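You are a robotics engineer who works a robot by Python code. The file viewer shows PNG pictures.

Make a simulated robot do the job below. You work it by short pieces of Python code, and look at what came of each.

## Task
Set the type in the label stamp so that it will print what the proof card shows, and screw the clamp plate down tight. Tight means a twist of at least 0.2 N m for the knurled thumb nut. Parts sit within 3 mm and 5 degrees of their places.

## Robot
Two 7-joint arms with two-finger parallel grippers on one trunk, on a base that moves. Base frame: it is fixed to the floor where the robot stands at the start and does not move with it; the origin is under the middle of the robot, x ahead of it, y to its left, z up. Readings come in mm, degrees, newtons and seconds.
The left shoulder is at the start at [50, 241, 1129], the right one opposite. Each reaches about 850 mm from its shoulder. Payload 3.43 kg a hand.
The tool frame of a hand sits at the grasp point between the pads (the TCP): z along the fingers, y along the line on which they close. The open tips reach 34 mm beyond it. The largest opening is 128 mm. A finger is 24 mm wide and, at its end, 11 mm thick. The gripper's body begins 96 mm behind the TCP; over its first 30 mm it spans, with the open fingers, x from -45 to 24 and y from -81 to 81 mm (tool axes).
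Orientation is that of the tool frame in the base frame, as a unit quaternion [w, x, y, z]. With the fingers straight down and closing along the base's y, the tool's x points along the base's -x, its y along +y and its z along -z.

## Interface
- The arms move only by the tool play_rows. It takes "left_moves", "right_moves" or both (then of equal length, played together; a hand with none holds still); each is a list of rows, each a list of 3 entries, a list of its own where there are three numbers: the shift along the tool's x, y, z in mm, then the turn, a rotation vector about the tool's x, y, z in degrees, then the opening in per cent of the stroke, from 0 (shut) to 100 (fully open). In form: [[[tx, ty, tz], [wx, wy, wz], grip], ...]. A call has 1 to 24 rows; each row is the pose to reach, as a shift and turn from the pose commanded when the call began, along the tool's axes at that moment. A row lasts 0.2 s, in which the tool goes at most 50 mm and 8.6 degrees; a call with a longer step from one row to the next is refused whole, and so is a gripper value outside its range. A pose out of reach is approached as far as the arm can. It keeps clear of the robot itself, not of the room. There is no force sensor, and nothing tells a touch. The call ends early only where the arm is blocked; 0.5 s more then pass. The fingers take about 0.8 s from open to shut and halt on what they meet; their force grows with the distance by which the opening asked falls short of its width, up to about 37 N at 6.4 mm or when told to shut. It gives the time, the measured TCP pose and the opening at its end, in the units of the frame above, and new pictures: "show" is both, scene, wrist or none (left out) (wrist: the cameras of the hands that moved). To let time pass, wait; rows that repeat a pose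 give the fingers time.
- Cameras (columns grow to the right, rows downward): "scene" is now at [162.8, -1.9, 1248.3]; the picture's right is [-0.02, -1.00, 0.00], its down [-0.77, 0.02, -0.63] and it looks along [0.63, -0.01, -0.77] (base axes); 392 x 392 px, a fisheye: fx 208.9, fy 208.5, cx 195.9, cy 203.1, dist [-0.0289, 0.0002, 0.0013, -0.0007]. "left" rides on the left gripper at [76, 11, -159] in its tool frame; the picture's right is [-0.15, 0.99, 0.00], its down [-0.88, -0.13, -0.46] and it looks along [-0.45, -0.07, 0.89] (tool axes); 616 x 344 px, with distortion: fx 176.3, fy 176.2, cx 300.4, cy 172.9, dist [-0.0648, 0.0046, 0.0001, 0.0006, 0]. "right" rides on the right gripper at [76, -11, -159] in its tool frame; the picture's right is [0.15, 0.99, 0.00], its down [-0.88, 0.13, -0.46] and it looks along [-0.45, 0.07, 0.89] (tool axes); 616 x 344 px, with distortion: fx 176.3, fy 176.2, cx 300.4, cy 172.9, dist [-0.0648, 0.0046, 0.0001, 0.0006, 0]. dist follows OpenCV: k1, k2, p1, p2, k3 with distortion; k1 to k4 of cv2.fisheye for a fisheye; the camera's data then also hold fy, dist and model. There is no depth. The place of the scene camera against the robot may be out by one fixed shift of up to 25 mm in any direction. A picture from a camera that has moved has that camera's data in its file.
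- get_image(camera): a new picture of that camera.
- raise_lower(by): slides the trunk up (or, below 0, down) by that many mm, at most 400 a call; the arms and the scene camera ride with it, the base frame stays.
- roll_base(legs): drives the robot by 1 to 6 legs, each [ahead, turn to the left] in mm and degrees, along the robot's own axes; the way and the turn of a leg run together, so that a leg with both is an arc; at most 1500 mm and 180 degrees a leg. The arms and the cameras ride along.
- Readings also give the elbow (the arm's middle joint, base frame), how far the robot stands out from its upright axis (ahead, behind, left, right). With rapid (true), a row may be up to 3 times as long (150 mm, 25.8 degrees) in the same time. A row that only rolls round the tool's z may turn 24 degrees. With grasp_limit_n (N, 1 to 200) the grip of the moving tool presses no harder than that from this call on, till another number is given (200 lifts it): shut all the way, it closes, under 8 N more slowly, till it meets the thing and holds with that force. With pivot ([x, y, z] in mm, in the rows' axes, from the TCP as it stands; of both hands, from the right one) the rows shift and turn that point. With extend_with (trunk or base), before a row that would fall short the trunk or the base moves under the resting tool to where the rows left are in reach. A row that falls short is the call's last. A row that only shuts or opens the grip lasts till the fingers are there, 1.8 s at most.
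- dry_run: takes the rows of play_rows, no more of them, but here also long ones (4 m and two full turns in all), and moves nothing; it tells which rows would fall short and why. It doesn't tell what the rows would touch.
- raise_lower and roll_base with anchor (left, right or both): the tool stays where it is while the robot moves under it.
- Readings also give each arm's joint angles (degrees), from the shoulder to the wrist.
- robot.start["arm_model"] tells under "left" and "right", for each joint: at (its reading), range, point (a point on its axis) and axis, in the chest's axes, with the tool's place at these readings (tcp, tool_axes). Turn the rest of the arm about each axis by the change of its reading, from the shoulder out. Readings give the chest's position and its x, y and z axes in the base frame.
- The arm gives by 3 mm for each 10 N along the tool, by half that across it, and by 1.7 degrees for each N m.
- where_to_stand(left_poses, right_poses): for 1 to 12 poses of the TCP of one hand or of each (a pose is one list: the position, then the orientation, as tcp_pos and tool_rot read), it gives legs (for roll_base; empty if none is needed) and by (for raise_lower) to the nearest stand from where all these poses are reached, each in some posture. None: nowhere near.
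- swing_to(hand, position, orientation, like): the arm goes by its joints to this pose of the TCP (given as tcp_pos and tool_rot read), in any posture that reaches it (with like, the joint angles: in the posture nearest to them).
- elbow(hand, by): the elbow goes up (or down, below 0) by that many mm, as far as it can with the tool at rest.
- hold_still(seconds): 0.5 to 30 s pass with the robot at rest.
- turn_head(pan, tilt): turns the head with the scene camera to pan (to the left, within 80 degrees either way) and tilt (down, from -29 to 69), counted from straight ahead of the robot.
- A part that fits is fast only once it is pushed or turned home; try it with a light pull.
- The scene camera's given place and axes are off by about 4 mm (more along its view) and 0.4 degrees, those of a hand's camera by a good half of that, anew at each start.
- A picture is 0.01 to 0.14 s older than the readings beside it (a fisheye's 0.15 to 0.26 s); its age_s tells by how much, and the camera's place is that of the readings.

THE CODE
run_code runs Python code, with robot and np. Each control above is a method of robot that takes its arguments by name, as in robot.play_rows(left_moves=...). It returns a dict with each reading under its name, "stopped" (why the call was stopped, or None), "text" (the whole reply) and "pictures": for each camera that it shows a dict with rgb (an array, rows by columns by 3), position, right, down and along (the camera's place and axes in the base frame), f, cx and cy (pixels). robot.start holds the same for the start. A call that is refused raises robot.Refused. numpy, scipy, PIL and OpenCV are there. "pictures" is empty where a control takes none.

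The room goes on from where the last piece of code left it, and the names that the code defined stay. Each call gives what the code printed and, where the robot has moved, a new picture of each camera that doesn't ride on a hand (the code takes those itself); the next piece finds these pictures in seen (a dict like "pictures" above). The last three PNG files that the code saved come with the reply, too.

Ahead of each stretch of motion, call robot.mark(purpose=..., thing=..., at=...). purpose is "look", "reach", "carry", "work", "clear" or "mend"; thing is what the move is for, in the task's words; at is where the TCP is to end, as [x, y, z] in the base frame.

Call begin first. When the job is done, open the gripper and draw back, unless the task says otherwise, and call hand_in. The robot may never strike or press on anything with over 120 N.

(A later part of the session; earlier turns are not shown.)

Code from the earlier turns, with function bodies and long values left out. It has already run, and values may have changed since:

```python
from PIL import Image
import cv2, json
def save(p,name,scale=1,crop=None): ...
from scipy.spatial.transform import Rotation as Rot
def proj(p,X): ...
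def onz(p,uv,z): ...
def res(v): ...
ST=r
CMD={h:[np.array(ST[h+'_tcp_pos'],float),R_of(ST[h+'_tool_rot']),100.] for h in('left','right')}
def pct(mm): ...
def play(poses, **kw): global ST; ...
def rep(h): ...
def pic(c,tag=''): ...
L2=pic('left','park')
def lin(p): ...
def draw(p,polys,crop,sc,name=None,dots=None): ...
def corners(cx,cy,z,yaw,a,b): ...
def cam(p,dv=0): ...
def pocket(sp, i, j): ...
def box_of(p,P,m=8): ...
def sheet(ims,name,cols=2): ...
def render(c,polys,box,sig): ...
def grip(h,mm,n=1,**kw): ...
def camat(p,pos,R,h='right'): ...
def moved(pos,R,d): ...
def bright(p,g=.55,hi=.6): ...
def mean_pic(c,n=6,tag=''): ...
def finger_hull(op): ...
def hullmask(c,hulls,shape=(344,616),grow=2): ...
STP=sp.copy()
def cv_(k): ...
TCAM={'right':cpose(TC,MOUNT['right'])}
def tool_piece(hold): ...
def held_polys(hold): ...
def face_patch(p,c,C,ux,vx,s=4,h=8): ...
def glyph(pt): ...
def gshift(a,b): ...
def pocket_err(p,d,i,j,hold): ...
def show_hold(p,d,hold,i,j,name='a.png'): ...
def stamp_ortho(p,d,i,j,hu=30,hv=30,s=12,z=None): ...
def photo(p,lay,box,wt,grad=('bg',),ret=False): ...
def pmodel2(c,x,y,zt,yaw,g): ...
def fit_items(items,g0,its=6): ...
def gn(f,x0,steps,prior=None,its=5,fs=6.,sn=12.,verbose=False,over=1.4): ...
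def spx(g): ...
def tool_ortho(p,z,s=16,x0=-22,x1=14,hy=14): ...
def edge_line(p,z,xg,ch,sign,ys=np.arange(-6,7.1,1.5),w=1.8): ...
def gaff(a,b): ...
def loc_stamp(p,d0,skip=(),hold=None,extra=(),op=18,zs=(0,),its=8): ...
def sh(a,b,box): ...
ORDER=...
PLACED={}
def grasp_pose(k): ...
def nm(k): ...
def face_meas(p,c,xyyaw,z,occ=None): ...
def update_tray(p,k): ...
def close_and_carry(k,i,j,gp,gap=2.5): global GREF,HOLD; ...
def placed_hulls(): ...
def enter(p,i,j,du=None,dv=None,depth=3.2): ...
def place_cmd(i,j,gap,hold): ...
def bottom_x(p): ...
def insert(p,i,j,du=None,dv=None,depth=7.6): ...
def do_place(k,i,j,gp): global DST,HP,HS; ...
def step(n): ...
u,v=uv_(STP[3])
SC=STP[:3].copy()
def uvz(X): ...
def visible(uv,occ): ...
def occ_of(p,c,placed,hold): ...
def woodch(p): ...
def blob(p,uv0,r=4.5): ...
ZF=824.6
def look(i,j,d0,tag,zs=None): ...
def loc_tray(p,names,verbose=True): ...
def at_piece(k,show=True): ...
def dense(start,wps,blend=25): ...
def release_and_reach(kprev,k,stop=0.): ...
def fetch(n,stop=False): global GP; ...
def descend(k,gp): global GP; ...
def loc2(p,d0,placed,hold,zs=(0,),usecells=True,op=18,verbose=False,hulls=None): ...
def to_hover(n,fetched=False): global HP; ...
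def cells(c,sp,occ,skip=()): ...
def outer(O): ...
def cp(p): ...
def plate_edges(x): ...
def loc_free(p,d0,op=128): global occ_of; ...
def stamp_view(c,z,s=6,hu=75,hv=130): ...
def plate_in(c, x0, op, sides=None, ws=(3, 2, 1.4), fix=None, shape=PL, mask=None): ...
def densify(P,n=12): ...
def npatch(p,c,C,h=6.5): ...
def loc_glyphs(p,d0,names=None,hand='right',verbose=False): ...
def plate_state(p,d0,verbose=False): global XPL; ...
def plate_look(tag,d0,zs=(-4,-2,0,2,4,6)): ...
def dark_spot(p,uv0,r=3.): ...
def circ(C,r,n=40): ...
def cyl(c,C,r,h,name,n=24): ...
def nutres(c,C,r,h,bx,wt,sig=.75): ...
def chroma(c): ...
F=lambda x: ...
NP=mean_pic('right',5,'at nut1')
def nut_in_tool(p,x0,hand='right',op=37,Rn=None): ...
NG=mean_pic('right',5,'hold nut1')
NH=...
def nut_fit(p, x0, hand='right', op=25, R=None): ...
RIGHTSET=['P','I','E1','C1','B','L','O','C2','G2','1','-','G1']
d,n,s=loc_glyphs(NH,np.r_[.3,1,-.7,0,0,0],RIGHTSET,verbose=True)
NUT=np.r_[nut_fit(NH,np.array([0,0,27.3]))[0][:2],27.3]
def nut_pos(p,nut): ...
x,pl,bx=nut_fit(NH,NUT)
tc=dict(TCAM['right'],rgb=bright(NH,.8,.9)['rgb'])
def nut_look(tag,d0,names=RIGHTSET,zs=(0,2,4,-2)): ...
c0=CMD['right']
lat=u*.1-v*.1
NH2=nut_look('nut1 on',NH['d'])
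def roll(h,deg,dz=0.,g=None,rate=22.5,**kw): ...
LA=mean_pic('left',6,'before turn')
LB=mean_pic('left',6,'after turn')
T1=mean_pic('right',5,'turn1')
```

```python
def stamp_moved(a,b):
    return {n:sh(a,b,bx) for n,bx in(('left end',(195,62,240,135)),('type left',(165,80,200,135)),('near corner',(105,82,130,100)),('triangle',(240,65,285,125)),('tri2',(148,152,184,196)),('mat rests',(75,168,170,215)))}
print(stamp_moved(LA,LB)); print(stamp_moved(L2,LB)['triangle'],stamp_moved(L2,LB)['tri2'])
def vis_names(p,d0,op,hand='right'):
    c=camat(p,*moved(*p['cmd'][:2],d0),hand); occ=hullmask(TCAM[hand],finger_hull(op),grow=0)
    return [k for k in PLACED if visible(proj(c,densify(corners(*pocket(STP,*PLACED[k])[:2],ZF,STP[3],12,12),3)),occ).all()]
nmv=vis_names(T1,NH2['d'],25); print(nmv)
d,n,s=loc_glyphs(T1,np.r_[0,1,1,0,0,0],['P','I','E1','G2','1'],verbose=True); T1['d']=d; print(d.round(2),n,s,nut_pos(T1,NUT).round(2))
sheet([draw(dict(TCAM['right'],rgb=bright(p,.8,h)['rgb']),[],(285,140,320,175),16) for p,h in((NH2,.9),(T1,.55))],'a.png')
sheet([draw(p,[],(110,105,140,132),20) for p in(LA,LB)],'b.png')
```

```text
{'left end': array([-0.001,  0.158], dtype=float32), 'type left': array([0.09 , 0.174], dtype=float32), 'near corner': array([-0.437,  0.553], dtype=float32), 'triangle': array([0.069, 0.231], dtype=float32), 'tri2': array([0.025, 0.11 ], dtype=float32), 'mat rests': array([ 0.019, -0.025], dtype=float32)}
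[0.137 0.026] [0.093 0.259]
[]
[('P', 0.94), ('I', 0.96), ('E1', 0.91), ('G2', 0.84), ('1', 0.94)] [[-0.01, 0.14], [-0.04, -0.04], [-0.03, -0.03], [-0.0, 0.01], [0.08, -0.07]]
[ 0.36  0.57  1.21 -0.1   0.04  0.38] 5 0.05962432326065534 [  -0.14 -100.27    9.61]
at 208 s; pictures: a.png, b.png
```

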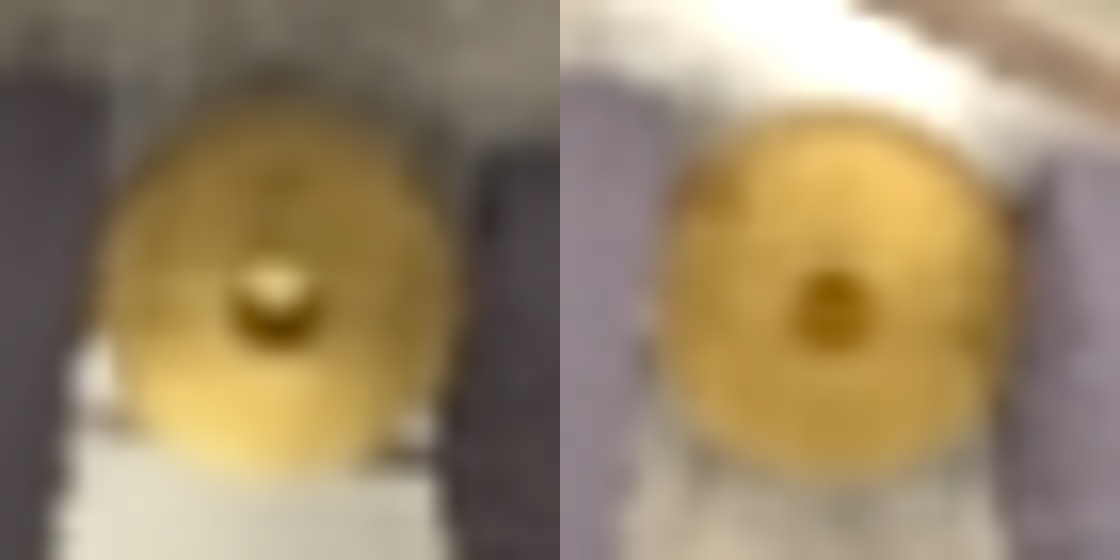

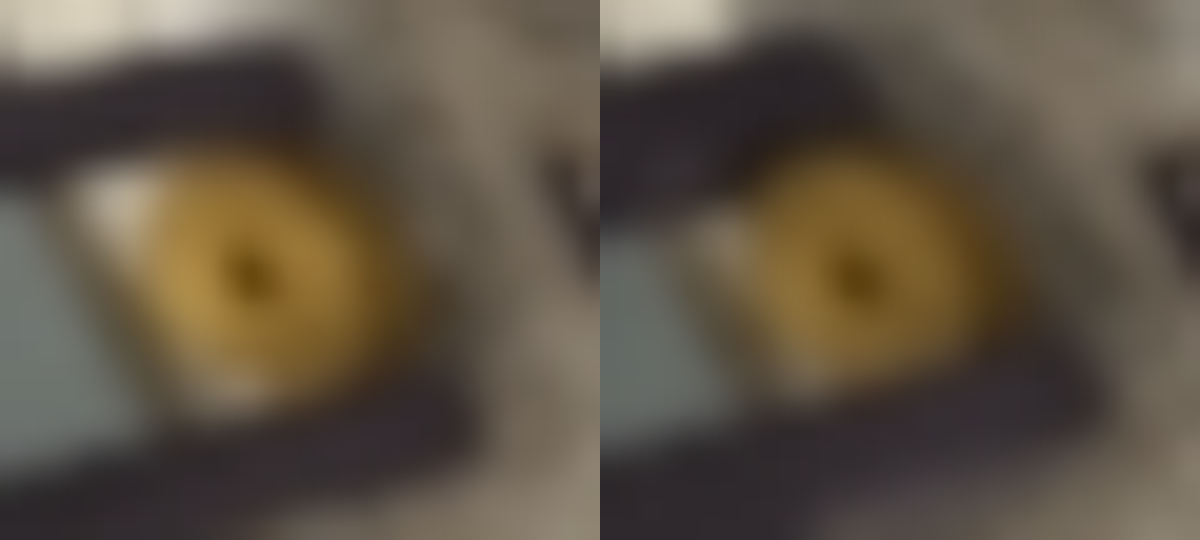

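```python
import inspect
print(CMD)
print(ST['text'])
pr=pic('right'); save(pr,'r.png',2)
pl=pic('left'); save(pl,'l.png',2)
ps=pic('scene'); save(ps,'s.png',2)
```

```text
{'left': [array([ 500.,  400., 1030.]), Rotation.from_matrix(array([[-0.9862856 , -0.16504761,  0.        ],
                            [-0.16504761,  0.9862856 ,  0.        ],
                            [-0.        ,  0.        , -1.        ]])), np.float64(100.0)], 'right': [array([485.99536164,  14.3036815 , 850.57830898]), Rotation.from_matrix(array([[ 0.43228911, -0.90173506,  0.        ],
                            [-0.90173506, -0.43228911, -0.        ],
                            [ 0.        ,  0.        , -1.        ]])), 15.625]}
time: 208.1
left_tcp_pos: [499.8, 397.9, 1030.2]
left_tool_rot: [0.0, -0.084, 0.997, 0.0]
left_opening: 127.7
left_joint angles: [102.4, 60.4, -84.4, 101.6, -80.4, 104.7, -137.3]
left_elbow: [245.1, 539.6, 1187.1]
right_tcp_pos: [485.1, 14.0, 851.9]
right_tool_rot: [-0.002, 0.845, -0.535, 0.0]
right_opening: 24.8
right_joint angles: [78.3, 25.6, -89.1, 113.5, -101.4, 90.2, 162.1]
right_elbow: [504.9, -284.8, 1092.6]
right joints allow a turn about the tool's z of: [10.0, -330.0]
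trunk travel left (down, up): [-320.0, 81.0]
robot x, y, heading: [116.2, 8.7, 9.5]
stands out: [490.0, 280.0, 565.0, 411.0]
chest position: [117.6, 9.3, 1148.0]
chest axes: [[0.9859, 0.1674, 0.0003], [-0.1674, 0.9859, -0.0001], [-0.0003, 0.0, 1.0]]
head pan, tilt: [-1.1, 50.8]
at 208 s; pictures: r.png, l.png, s.png
```

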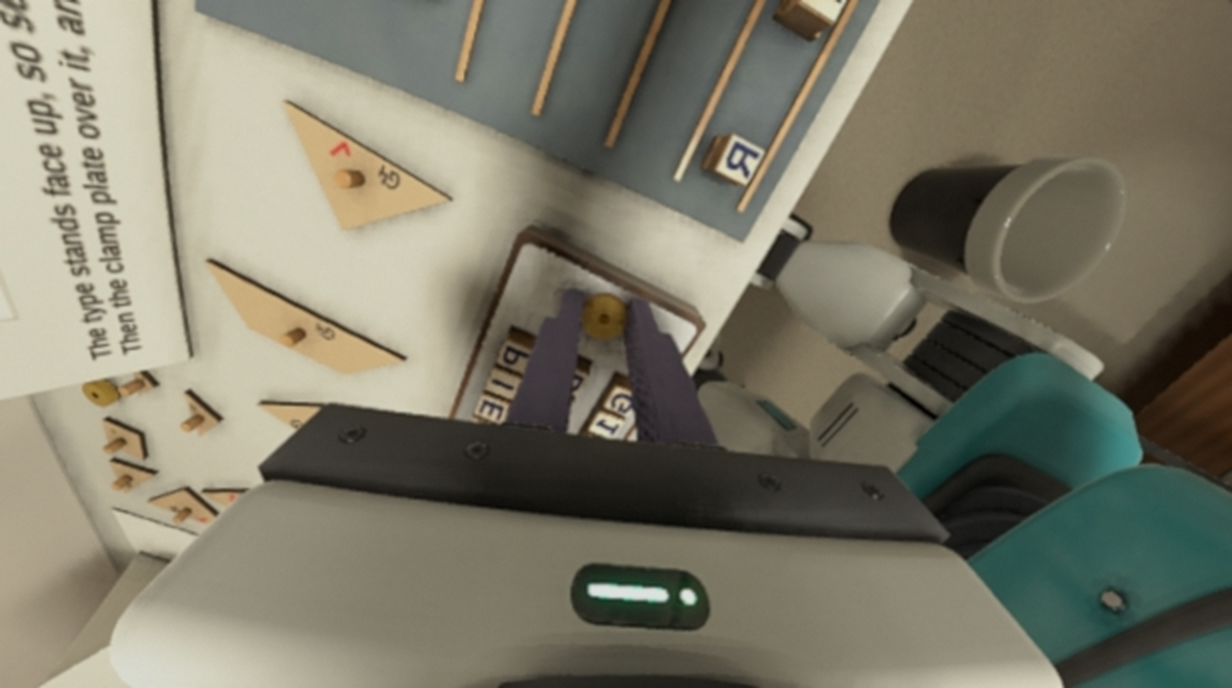

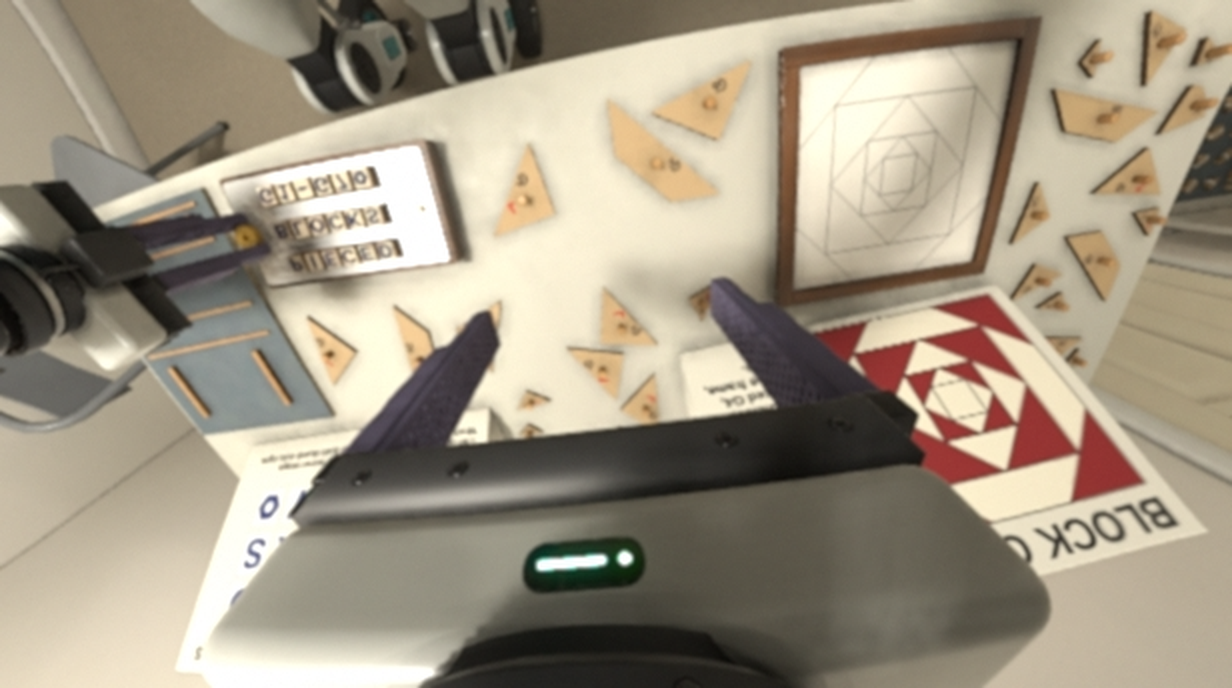

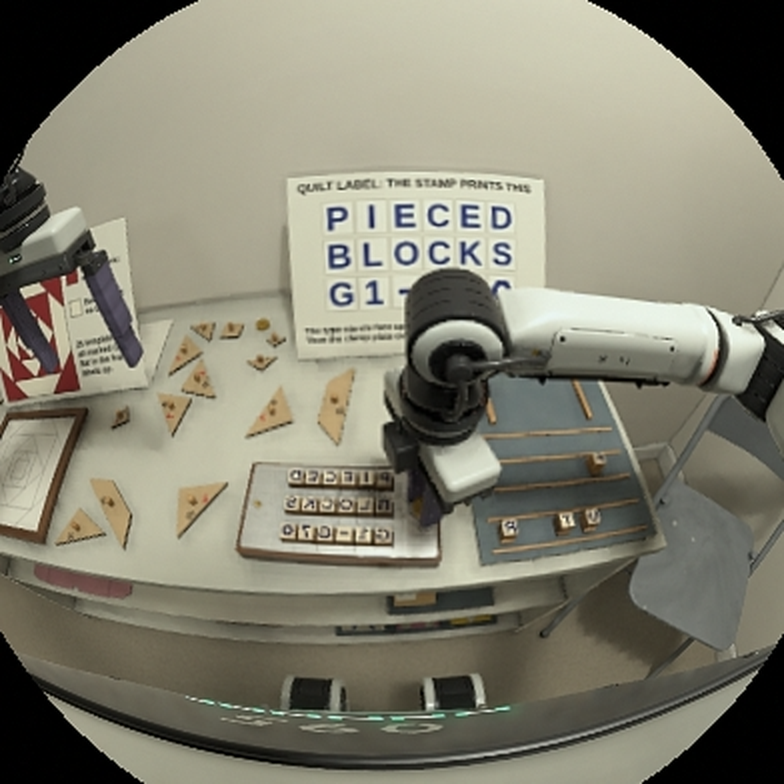

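```python
LC=mean_pic('left',5)
robot.mark(purpose='work',thing='thumb nut',at=[486.0,14.3,848.0])
grip('right',35)
roll('right',-322,dz=2.0,rate=23.5)
rep('right'); print(ST['right joints allow a turn about the tool\'s z of'])
p=mean_pic('right',5,'n1b'); save(bright(p,.8,.9),'a.png',5,(220,90,400,230))
LD=mean_pic('left',5); print(stamp_moved(LC,LD)); save(LD,'b.png',6,(70,60,250,170))
```

```text
right t 212.2 pos [485.6  14.7 848. ] err [-0.4  0.4 -0.6] yaw 77.9 roterr [0.02 0.16 0.3 ] open 34.6 q [91.0, 24.5, -102.0, 113.4, -93.6, 78.9, -159.1] chest [117.8, 9.0, 1142.3]
[330.0, -10.0]
{'left end': array([ 0.011, -0.163], dtype=float32), 'type left': array([-0.02 , -0.169], dtype=float32), 'near corner': array([ 8.09 , -2.076], dtype=float32), 'triangle': array([-0.024, -0.158], dtype=float32), 'tri2': array([-0.056, -0.103], dtype=float32), 'mat rests': array([0.265, 0.224], dtype=float32)}
at 212 s; pictures: scene, a.png, b.png
```

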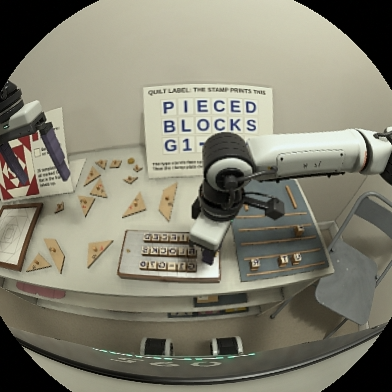

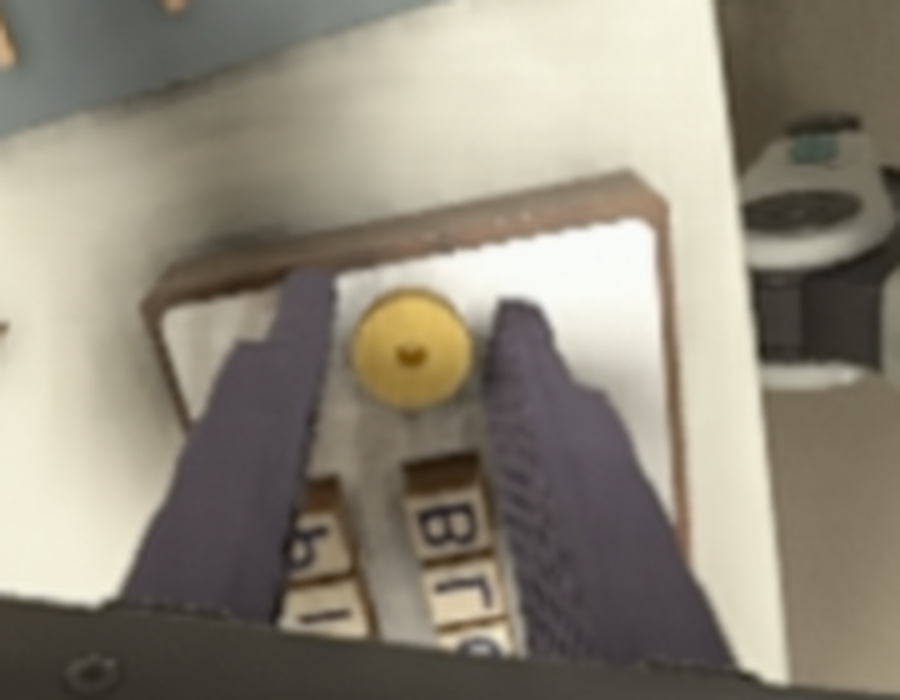

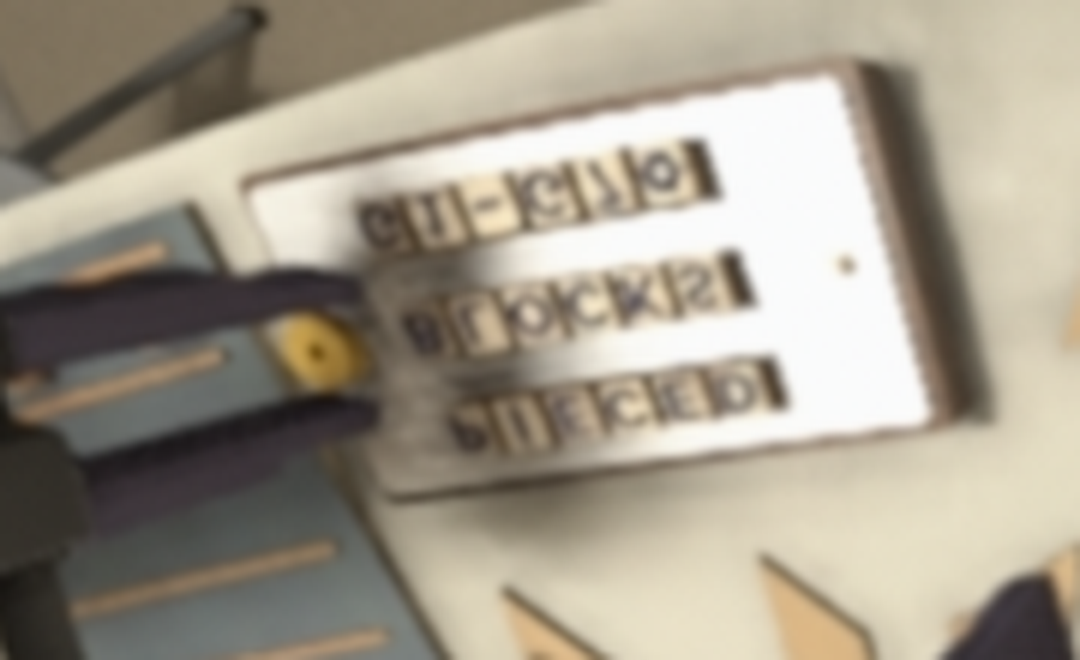

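```python
N0=p
def loc(p,names,d0=np.array([0.3,1.0,-0.7,0,0,0]),hand='right'):
    best=None
    for z in (0,2,-2):
        try:
            r_=loc_glyphs(p,d0+[0,0,z,0,0,0],names,hand)
            if best is None or (r_[1],-r_[2])>(best[1],-best[2]): best=r_
        except Exception as ex: pass
    p['d']=best[0]; return best
print([o[0] for o in ORDER])
print(loc(N0,['P','I','B','L']))
```

```text
['P', 'I', 'E1', 'C1', 'E2', 'B', 'L', 'O', 'G2', '1', 'D', 'C2', 'K', 'S', '-', 'G1', '7', 'hex']
(array([ 0.03188624, -0.99313021,  1.57784329, -0.10694099,  0.04369706,
        0.07674848]), 4, 0.10576161446755011)
at 212 s; pictures: none, as the robot has not moved
```

```python
def stroke(h,deg,dz,lim,rate=23.5):
    c=CMD[h]; n=max(1,int(np.ceil(abs(deg)/rate))); w=np.ones(n+1); w[0]=w[-1]=.5; s=np.cumsum(w)/w.sum(); g=0.
    rows=[(c[0],c[1],g)]+[(c[0]+c[1].apply([0,0,dz*f]),c[1]*Rot.from_euler('z',deg*f,degrees=True),g) for f in s]
    return play({h:rows},grasp_limit_n=lim)
def rewind(h,deg,dz,op=35,rate=23.5):
    c=CMD[h]; n=max(1,int(np.ceil(abs(deg)/rate))); w=np.ones(n+1); w[0]=w[-1]=.5; s=np.cumsum(w)/w.sum(); g=pct(op)
    rows=[(c[0],c[1],g)]+[(c[0]+c[1].apply([0,0,dz*f]),c[1]*Rot.from_euler('z',-deg*f,degrees=True),g) for f in s]
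    return play({h:rows})
robot.mark(purpose='work',thing='thumb nut',at=[486.0,14.3,846.8])
stroke('right',322,1.8,15); rep('right')
M1=mean_pic('right',5,'m1'); LE=mean_pic('left',5); print(stamp_moved(LC,LE))
save(bright(M1,.8,.9),'a.png',5,(220,90,400,230)); save(LE,'b.png',6,(70,60,250,170))
```

```text
right t 216.4 pos [486.2  14.6 846.8] err [0.2 0.3 0. ] yaw 115.6 roterr [ 0.19 -0.12 -0.04] open 25.4 q [80.0, 25.6, -90.9, 113.5, -100.5, 88.7, 162.2] chest [116.7, 9.5, 1144.3]
{'left end': array([-0.007,  0.021], dtype=float32), 'type left': array([-0.049,  0.019], dtype=float32), 'near corner': array([-0.04 , -0.013], dtype=float32), 'triangle': array([-0.046,  0.077], dtype=float32), 'tri2': array([0.013, 0.033], dtype=float32), 'mat rests': array([0.011, 0.048], dtype=float32)}
at 216 s; pictures: scene, a.png, b.png
```

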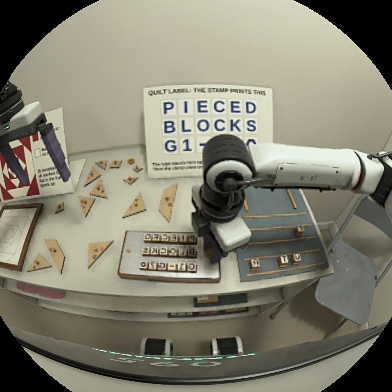

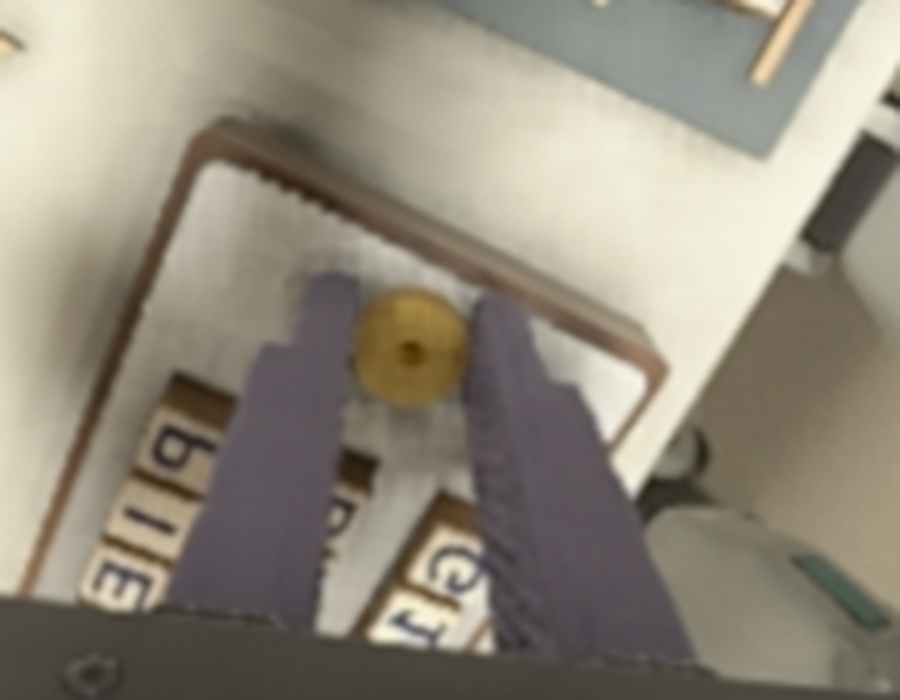

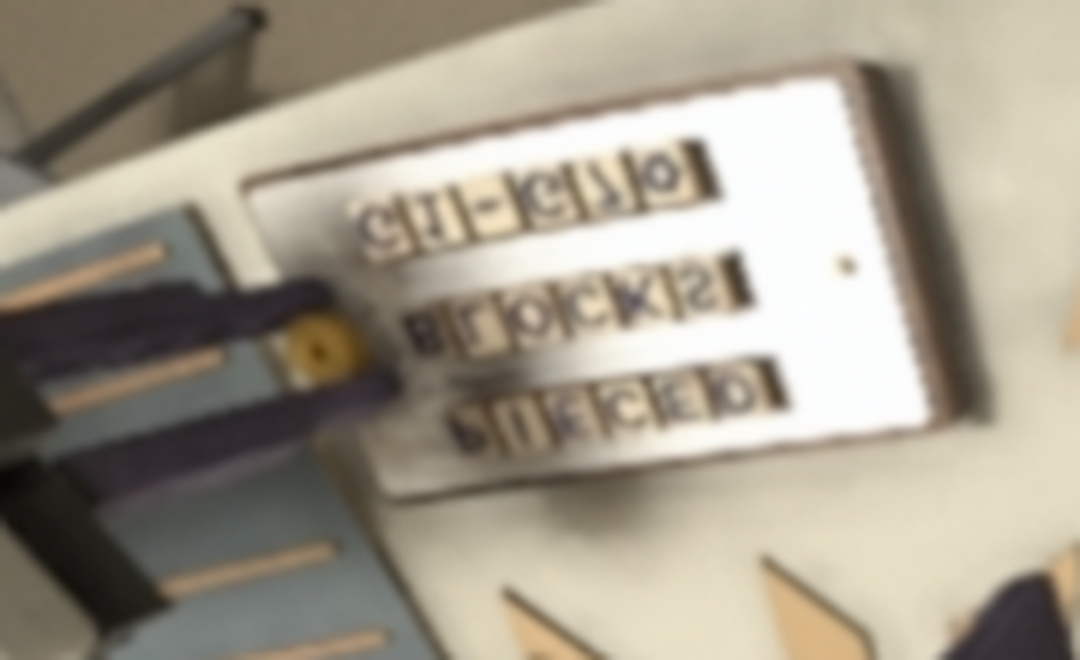

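```python
rewind('right',322,-1.8); rep('right')
N1=mean_pic('right',5,'n1c'); LF=mean_pic('left',5)
def nut_shift(a,b):
    return {n:sh(a,b,bx).round(3) for n,bx in(('nut',(289,147,316,173)),('BL',(300,180,325,220)),('plate edge',(330,120,360,160)),('left finger',(255,140,285,175)))}
print(nut_shift(N0,N1)); print(loc(N1,['P','I','B','L']))
print('left cam nut',sh(LD,LF,(115,111,133,127)),stamp_moved(LD,LF))
A=np.hstack([np.asarray(Image.fromarray(bright(q,.8,.9)['rgb'].astype(np.uint8)).crop((270,130,340,220)).resize((700,900),Image.LANCZOS)) for q in (N0,N1)]); Image.fromarray(A).save('a.png')
```

```text
right t 220.4 pos [485.7  14.6 847.2] err [-0.3  0.3 -1.4] yaw 77.8 roterr [0.09 0.07 0.21] open 35.2 q [91.1, 24.5, -101.7, 113.7, -93.6, 79.2, -158.7] chest [118.2, 10.8, 1139.1]
{'nut': array([-0.273, -0.039], dtype=float32), 'BL': array([-0.003,  0.094], dtype=float32), 'plate edge': array([-0.178, -0.176], dtype=float32), 'left finger': array([-0.289,  0.023], dtype=float32)}
(array([-0.41059821, -0.6804729 ,  1.01686578, -0.10496767,  0.04741375,
       -0.07165736]), 4, 0.059371457863429344)
left cam nut [ 0.122 -0.191] {'left end': array([-0.059,  0.003], dtype=float32), 'type left': array([-0.032,  0.002], dtype=float32), 'near corner': array([-0.047,  0.058], dtype=float32), 'triangle': array([-0.029, -0.016], dtype=float32), 'tri2': array([-0.007, -0.023], dtype=float32), 'mat rests': array([-0.045, -0.063], dtype=float32)}
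at 220 s; pictures: scene, a.png
```

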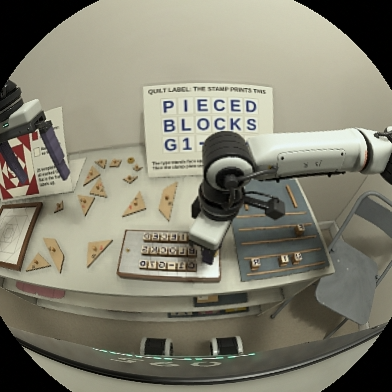

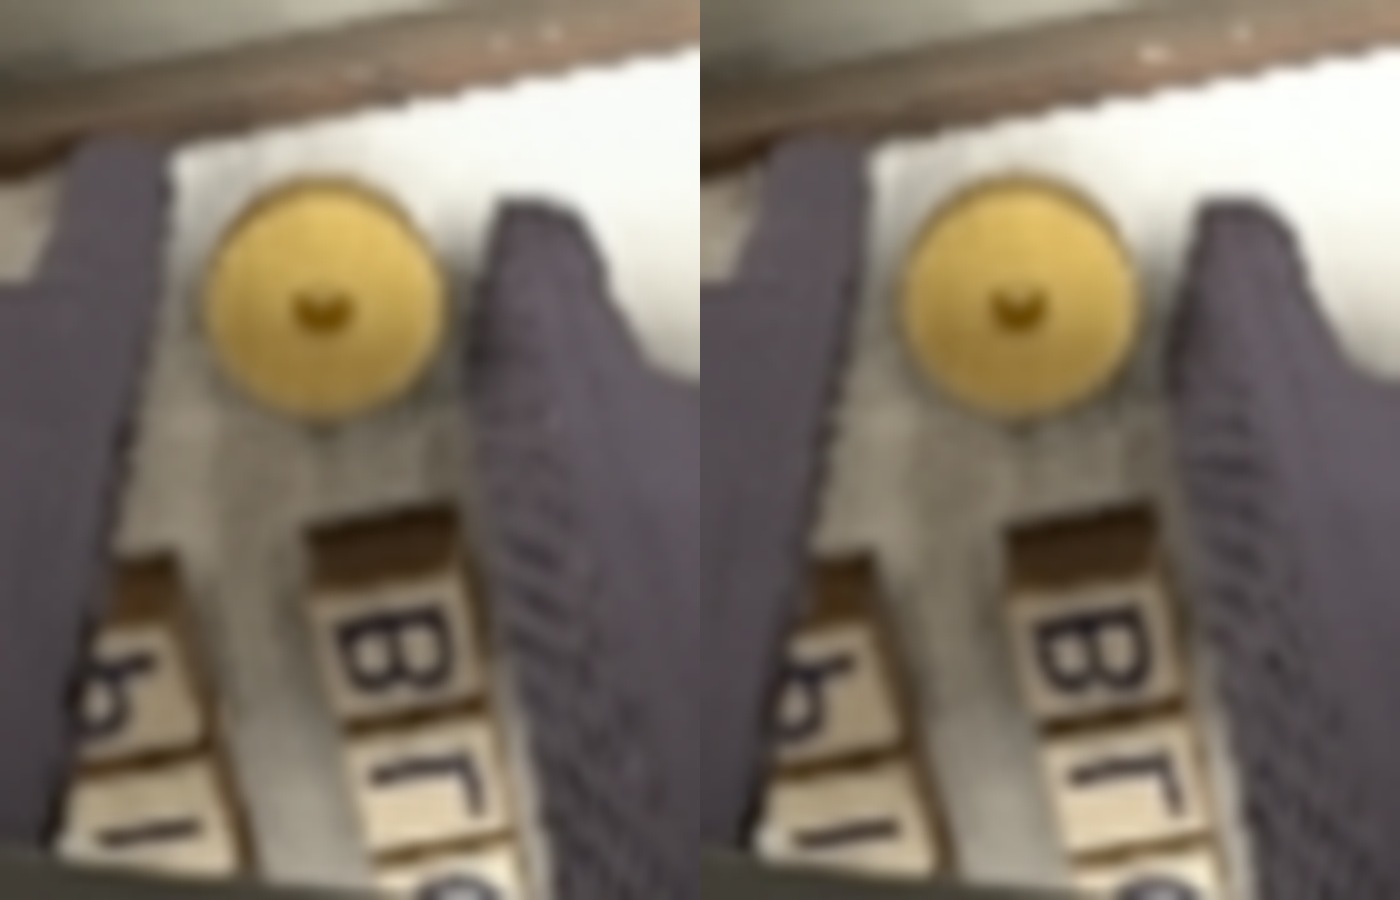

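```python
SRn=np.r_[(SC-100*v)[:2],824.]
cL=cam(LF); print('left px per mm down',(proj(cL,[SRn-[0,0,1]])-proj(cL,[SRn])).round(3),proj(cL,[SRn]))
cR=cp(N1); print('right px per mm down',(proj(cR,[SRn-[0,0,1]])-proj(cR,[SRn])).round(3),proj(cR,[SRn]),proj(cp(N0),[SRn]))
def nut_circle(p,c,C0):
    # centre and radius of the nut's outline (top + side), in the map, z as given
    tc=dict(c,rgb=p['rgb']); Lc=lin(tc); s=Lc[...,0]-1.25*Lc[...,2]
    q=dict(tc); q['lin']=np.stack([s,Lc[...,2],Lc[...,1]*.5],-1); q['wl']=np.full(s.shape,300.)
    def polys(x):
        C=np.r_[x[:2],C0[2]]; t=C+circ([0,0,0],x[2],24); b=t-[0,0,8.3]; hull=np.vstack([t,b]); idx=cv2.convexHull(proj(tc,hull).astype(np.float32),returnPoints=False)[:,0]
        return [('ns',hull[idx]),('nt',t),('hole',C+circ([0,0,0],3.1,16))]
    bx=box_of(tc,[P for _,P in polys(np.r_[C0[:2],13.])],2); wt=np.ones((bx[3]-bx[1],bx[2]-bx[0]))
    x,sd,e=gn(lambda x:photo(q,render(tc,polys(x),bx,.8),bx,wt,('bg','nt','ns')),np.r_[C0[:2],13.1],[.1,.1,.1],(np.r_[C0[:2],13.1],np.r_[3,3,1]),its=8)
    return x
for q in (N0,N1):
    x=nut_circle(q,cp(q),SRn); print(uvz(np.r_[x[:2],824.]).round(2),x[2].round(3))
    print(dark_spot.__name__, end=' ')
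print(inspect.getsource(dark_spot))
A=np.hstack([np.asarray(Image.fromarray(q['rgb'].astype(np.uint8)).crop((105,100,145,140)).resize((640,640),Image.LANCZOS)) for q in (LD,LF)]); Image.fromarray(A).save('a.png')
```

```text
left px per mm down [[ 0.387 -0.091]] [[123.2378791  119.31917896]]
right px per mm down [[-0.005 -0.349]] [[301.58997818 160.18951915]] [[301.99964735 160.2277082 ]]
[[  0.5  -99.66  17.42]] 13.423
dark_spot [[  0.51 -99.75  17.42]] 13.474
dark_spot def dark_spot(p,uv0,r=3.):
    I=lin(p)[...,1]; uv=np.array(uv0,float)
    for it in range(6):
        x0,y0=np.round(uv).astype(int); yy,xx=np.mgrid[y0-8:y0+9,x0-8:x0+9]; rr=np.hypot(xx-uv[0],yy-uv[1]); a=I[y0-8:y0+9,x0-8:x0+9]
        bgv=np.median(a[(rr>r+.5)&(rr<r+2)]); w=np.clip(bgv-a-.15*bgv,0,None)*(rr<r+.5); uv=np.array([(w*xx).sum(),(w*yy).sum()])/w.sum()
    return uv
at 220 s; pictures: a.png
```

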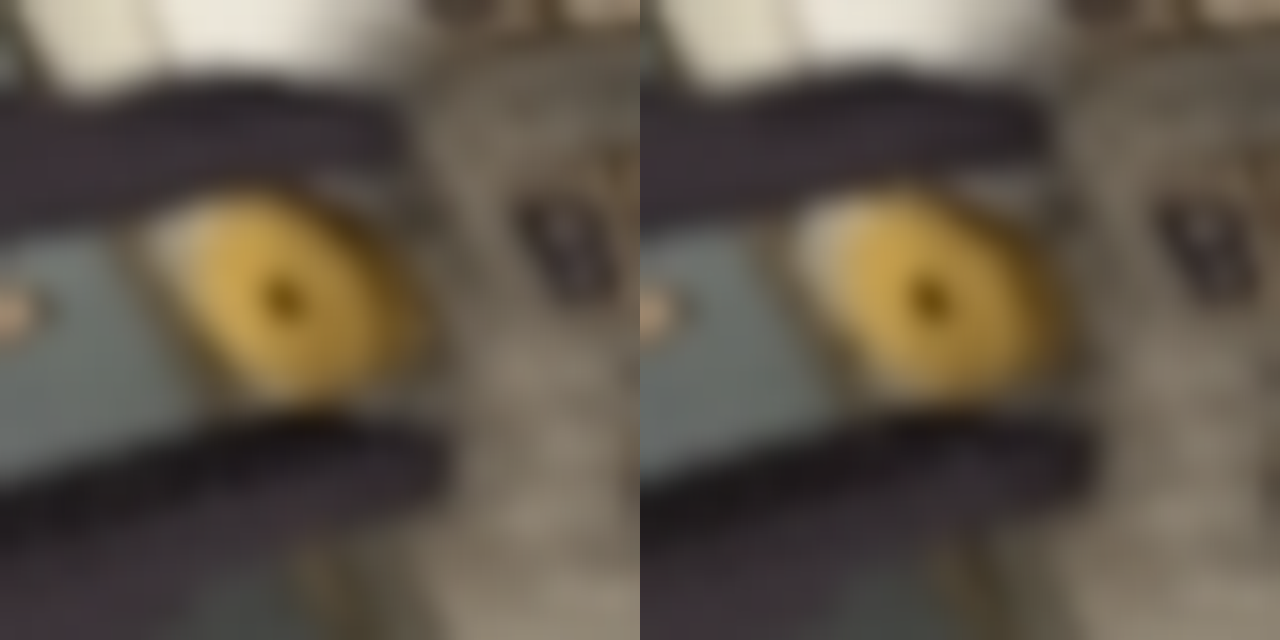

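```python
for nm,q in (('LC',LC),('LD',LD),('LE',LE),('LF',LF)):
    ds=dark_spot(q,(122.4,118.3),1.6); ref=np.mean([sh(LC,q,b) for b in ((195,62,240,135),(165,80,200,135),(140,100,165,135))],0)
    print(nm,ds.round(3),ref.round(3),(ds-ref).round(3))
for nm,q in (('N0',N0),('N1',N1)):
    ds=dark_spot(q,(301.6,160.5),3.2); print(nm,ds.round(3),uvz(onz(cp(q),ds,824.)).round(2))
print(loc_glyphs(N0,N0['d'],['P','I','B','L'],verbose=True)); print(loc_glyphs(N1,N1['d'],['P','I','B','L'],verbose=True))
for bx in ((300,184,322,204),(302,202,325,220),(270,190,287,220),(255,118,330,142),(325,120,360,200),(240,140,262,185),(296,155,308,167)):
    print(bx,sh(N0,N1,bx))
```

```text
LC [122.505 118.521] [0. 0.] [122.505 118.521]
LD [122.598 118.354] [ 0.306 -0.05 ] [122.293 118.404]
LE [122.713 118.312] [-0.095  0.01 ] [122.808 118.302]
LF [122.881 118.43 ] [ 0.307 -0.067] [122.574 118.497]
N0 [301.589 161.647] [[  0.79 -98.41  17.42]]
N1 [301.138 161.473] [[  0.8  -98.59  17.42]]
[('P', 0.76), ('I', 0.91), ('B', 0.91), ('L', 0.92)] [[-0.03, 0.23], [-0.06, -0.1], [0.08, 0.01], [0.01, -0.08]]
(array([ 0.00564124, -1.15410019,  1.7866263 , -0.10666482,  0.0443055 ,
        0.06539366]), 4, 0.09947733249198483)
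[('P', 0.78), ('I', 0.92), ('B', 0.92), ('L', 0.93)] [[0.01, 0.1], [-0.08, -0.06], [0.07, 0.02], [-0.01, -0.05]]
(array([-0.42818303, -0.75336866,  1.11263428, -0.10412402,  0.0471166 ,
       -0.07951006]), 4, 0.058326943214190255)
(300, 184, 322, 204) [-0.133  0.034]
(302, 202, 325, 220) [0.08  0.102]
(270, 190, 287, 220) [-0.349  0.123]
(255, 118, 330, 142) [ 0.137 -0.175]
(325, 120, 360, 200) [-0.069 -0.194]
(240, 140, 262, 185) [-0.332  0.04 ]
(296, 155, 308, 167) [-0.454  0.221]
at 220 s; pictures: none, as the robot has not moved
```

```python
def track(tag):
    p=mean_pic('right',5,tag); l=mean_pic('left',5); b=loc(p,['P','I','B','L'],np.array([-.2,-.9,1.3,0,0,0]))
    x=nut_circle(p,cp(p),SRn); ds=dark_spot(p,(301.6,160.5),3.2); dl=dark_spot(l,(122.8,118.3),1.6); ref=np.mean([sh(LC,l,b_) for b_ in ((195,62,240,135),(165,80,200,135))],0)
    print(tag,'d',b[0].round(2),b[1],'nut',uvz(np.r_[x[:2],824.])[0,:2].round(2),'r',x[2].round(2),'hole',uvz(onz(cp(p),ds,824.))[0,:2].round(2),'left',(dl-ref).round(2),'ref',ref.round(2),'tri',sh(LC,l,(240,65,285,125)))
    return p,l
stroke('right',322,1.8,15); rep('right')
M2=mean_pic('right',5,'m2')
rewind('right',322,-1.8); rep('right')
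N2,LG=track('n2')
A=np.hstack([np.asarray(Image.fromarray(bright(q,.8,.9)['rgb'].astype(np.uint8)).crop((280,135,325,205)).resize((450,700),Image.LANCZOS)) for q in (N0,N1,N2)]); Image.fromarray(A).save('a.png')
```

```text
right t 224.8 pos [486.2  14.7 846.3] err [ 0.2  0.4 -0.5] yaw 115.7 roterr [0.   0.   0.12] open 24.5 q [81.1, 25.5, -91.6, 113.6, -99.6, 88.3, 162.4] chest [118.3, 10.7, 1140.1]
right t 228.8 pos [485.6  13.7 848.1] err [-0.4 -0.6 -0.5] yaw 77.6 roterr [ 0.    0.   -0.04] open 34.8 q [91.0, 24.3, -102.2, 113.4, -93.8, 78.9, -158.6] chest [117.3, 10.7, 1143.1]
n2 d [-0.11 -0.76  1.21 -0.11  0.04  0.23] 4 nut [   0.27 -100.17] r 13.33 hole [  0.56 -99.02] left [123.18 118.37] ref [-0.04 -0.04] tri [-0.034 -0.079]
at 229 s; pictures: scene, a.png
```

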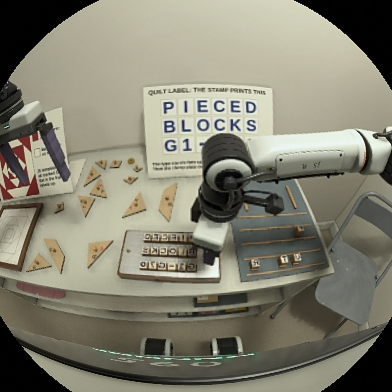

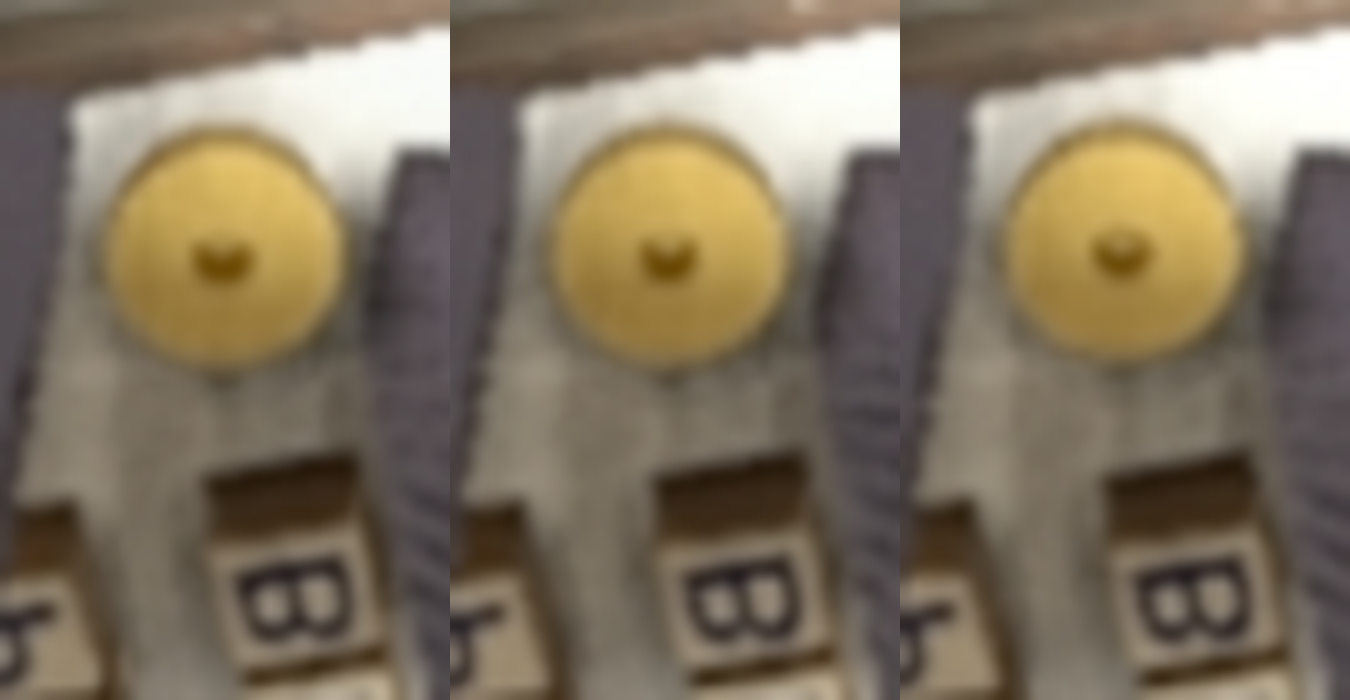

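```python
NN=[N0,N1,N2]; LL=[LD,LF,LG]; MM=[M1,M2]
def cyc(k,lim=8,dz=1.0):
    stroke('right',322,dz,lim); rep('right')
    m=mean_pic('right',5,'m%d'%k); b=loc(m,['P','I','E1','G2','1'],np.array([0,-.9,1.3,0,0,0])); print('  end of stroke d',b[0].round(2),b[1]); MM.append(m)
    l=mean_pic('left',3); mv=sh(LC,l,(195,62,240,135))-sh(LC,l,(240,65,285,125)); print('  stamp',mv)
    if np.abs(mv).max()>.5: return False
    rewind('right',322,-dz)
    p,l=track('n%d'%k); NN.append(p); LL.append(l); return True
for m in MM: print(loc(m,['P','I','E1','G2','1'],np.array([0,-.9,1.3,0,0,0]))[0].round(2))
for k in (3,4,5):
    if not cyc(k): break
def strip(ps,crop=(280,135,325,205),sc=6,name='a.png'):
    Image.fromarray(np.hstack([np.asarray(Image.fromarray(bright(q,.8,.9)['rgb'].astype(np.uint8)).crop(crop).resize(((crop[2]-crop[0])*sc,(crop[3]-crop[1])*sc),Image.LANCZOS)) for q in ps])).save(name)
strip(NN)
```

```text
[ 0.17  0.75  0.1  -0.1   0.04  0.63]
[ 0.19  0.69 -0.3  -0.11  0.05  0.59]
right t 233.7 pos [485.6  14.6 847. ] err [-0.4  0.3 -0.6] yaw 115.4 roterr [ 0.19 -0.12 -0.19] open 23.6 q [81.3, 25.5, -91.6, 113.6, -99.4, 88.2, 162.6] chest [118.8, 10.2, 1140.3]
  end of stroke d [ 0.15  0.92 -0.32 -0.11  0.05  0.25] 5
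  stamp [-0.041  0.013]
n3 d [-0.01 -0.98  1.37 -0.11  0.04  0.3 ] 4 nut [   0.17 -100.36] r 13.35 hole [  0.29 -99.11] left [123.58 118.39] ref [-0.11 -0.39] tri [-0.166 -0.494]
right t 242.5 pos [486.7  15.3 847.9] err [0.7 1.  0.3] yaw 115.5 roterr [-0.19  0.12 -0.13] open 23.9 q [77.2, 25.3, -88.6, 113.1, -102.1, 90.9, 161.7] chest [117.2, 10.7, 1146.4]
  end of stroke d [ 0.08  0.69 -1.09 -0.11  0.05  0.23] 5
  stamp [-0.031  0.06 ]
n4 d [-0.17 -0.98  1.12 -0.11  0.04  0.15] 4 nut [   0.14 -100.63] r 13.43 hole [  0.51 -99.35] left [123.79 118.28] ref [-0.11 -0.08] tri [-0.095 -0.2  ]
right t 251.4 pos [485.8  14.4 846.1] err [-0.2  0.1 -1.5] yaw 115.6 roterr [ 0.    0.   -0.04] open 25.4 q [76.3, 25.3, -88.3, 112.9, -102.8, 91.1, 161.4] chest [118.0, 9.6, 1150.6]
  end of stroke d [ 0.01  0.63 -0.46 -0.11  0.05  0.14] 5
  stamp [-0.156  0.239]
n5 d [ 0.17 -0.33  0.64 -0.1   0.04  0.23] 4 nut [ 1.0000e-02 -1.0045e+02] r 13.37 hole [  0.21 -99.12] left [123.79 118.07] ref [-0.22 -0.01] tri [-0.05  -0.176]
at 256 s; pictures: scene, a.png
```

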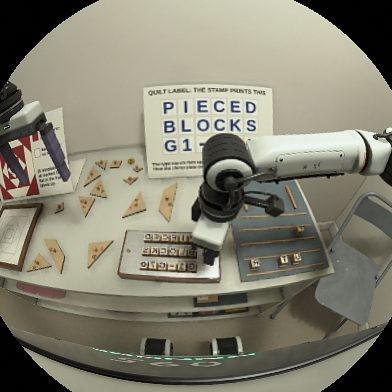

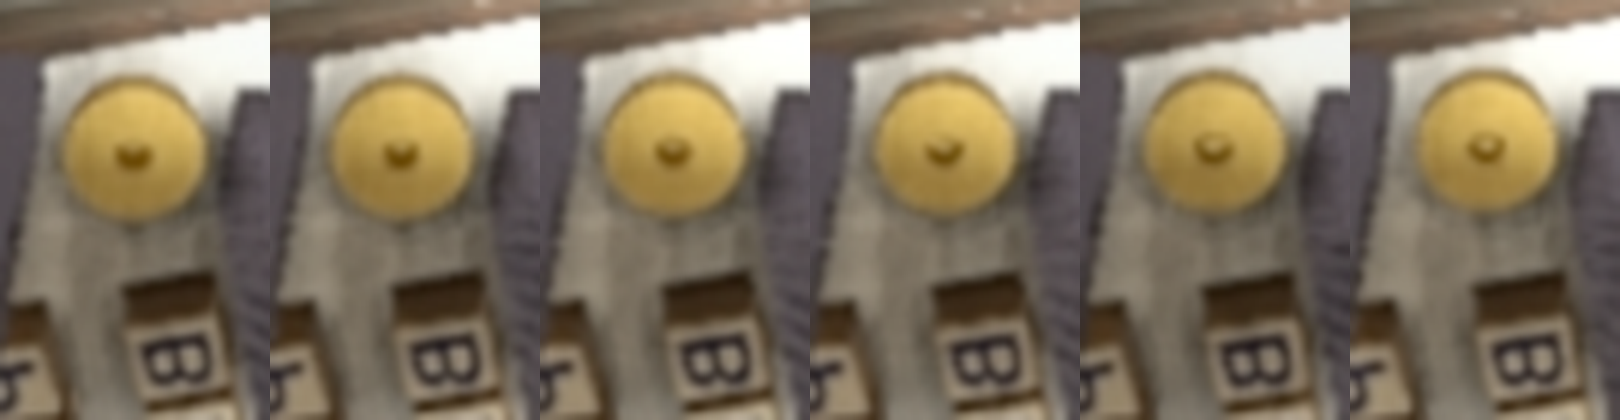

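```python
save(bright(NN[-1],.8,.9),'a.png',2.5)
A=np.hstack([np.asarray(Image.fromarray(q['rgb'].astype(np.uint8)).crop((105,100,145,140)).resize((400,400),Image.LANCZOS)) for q in (LL[0],LL[2],LL[4],LL[5])]); Image.fromarray(A).save('b.png')
ps=mean_pic('scene',8); save(bright(ps,.8,.9),'c.png',9,(110,215,240,295))
```

```text
at 256 s; pictures: a.png, b.png, c.png
```

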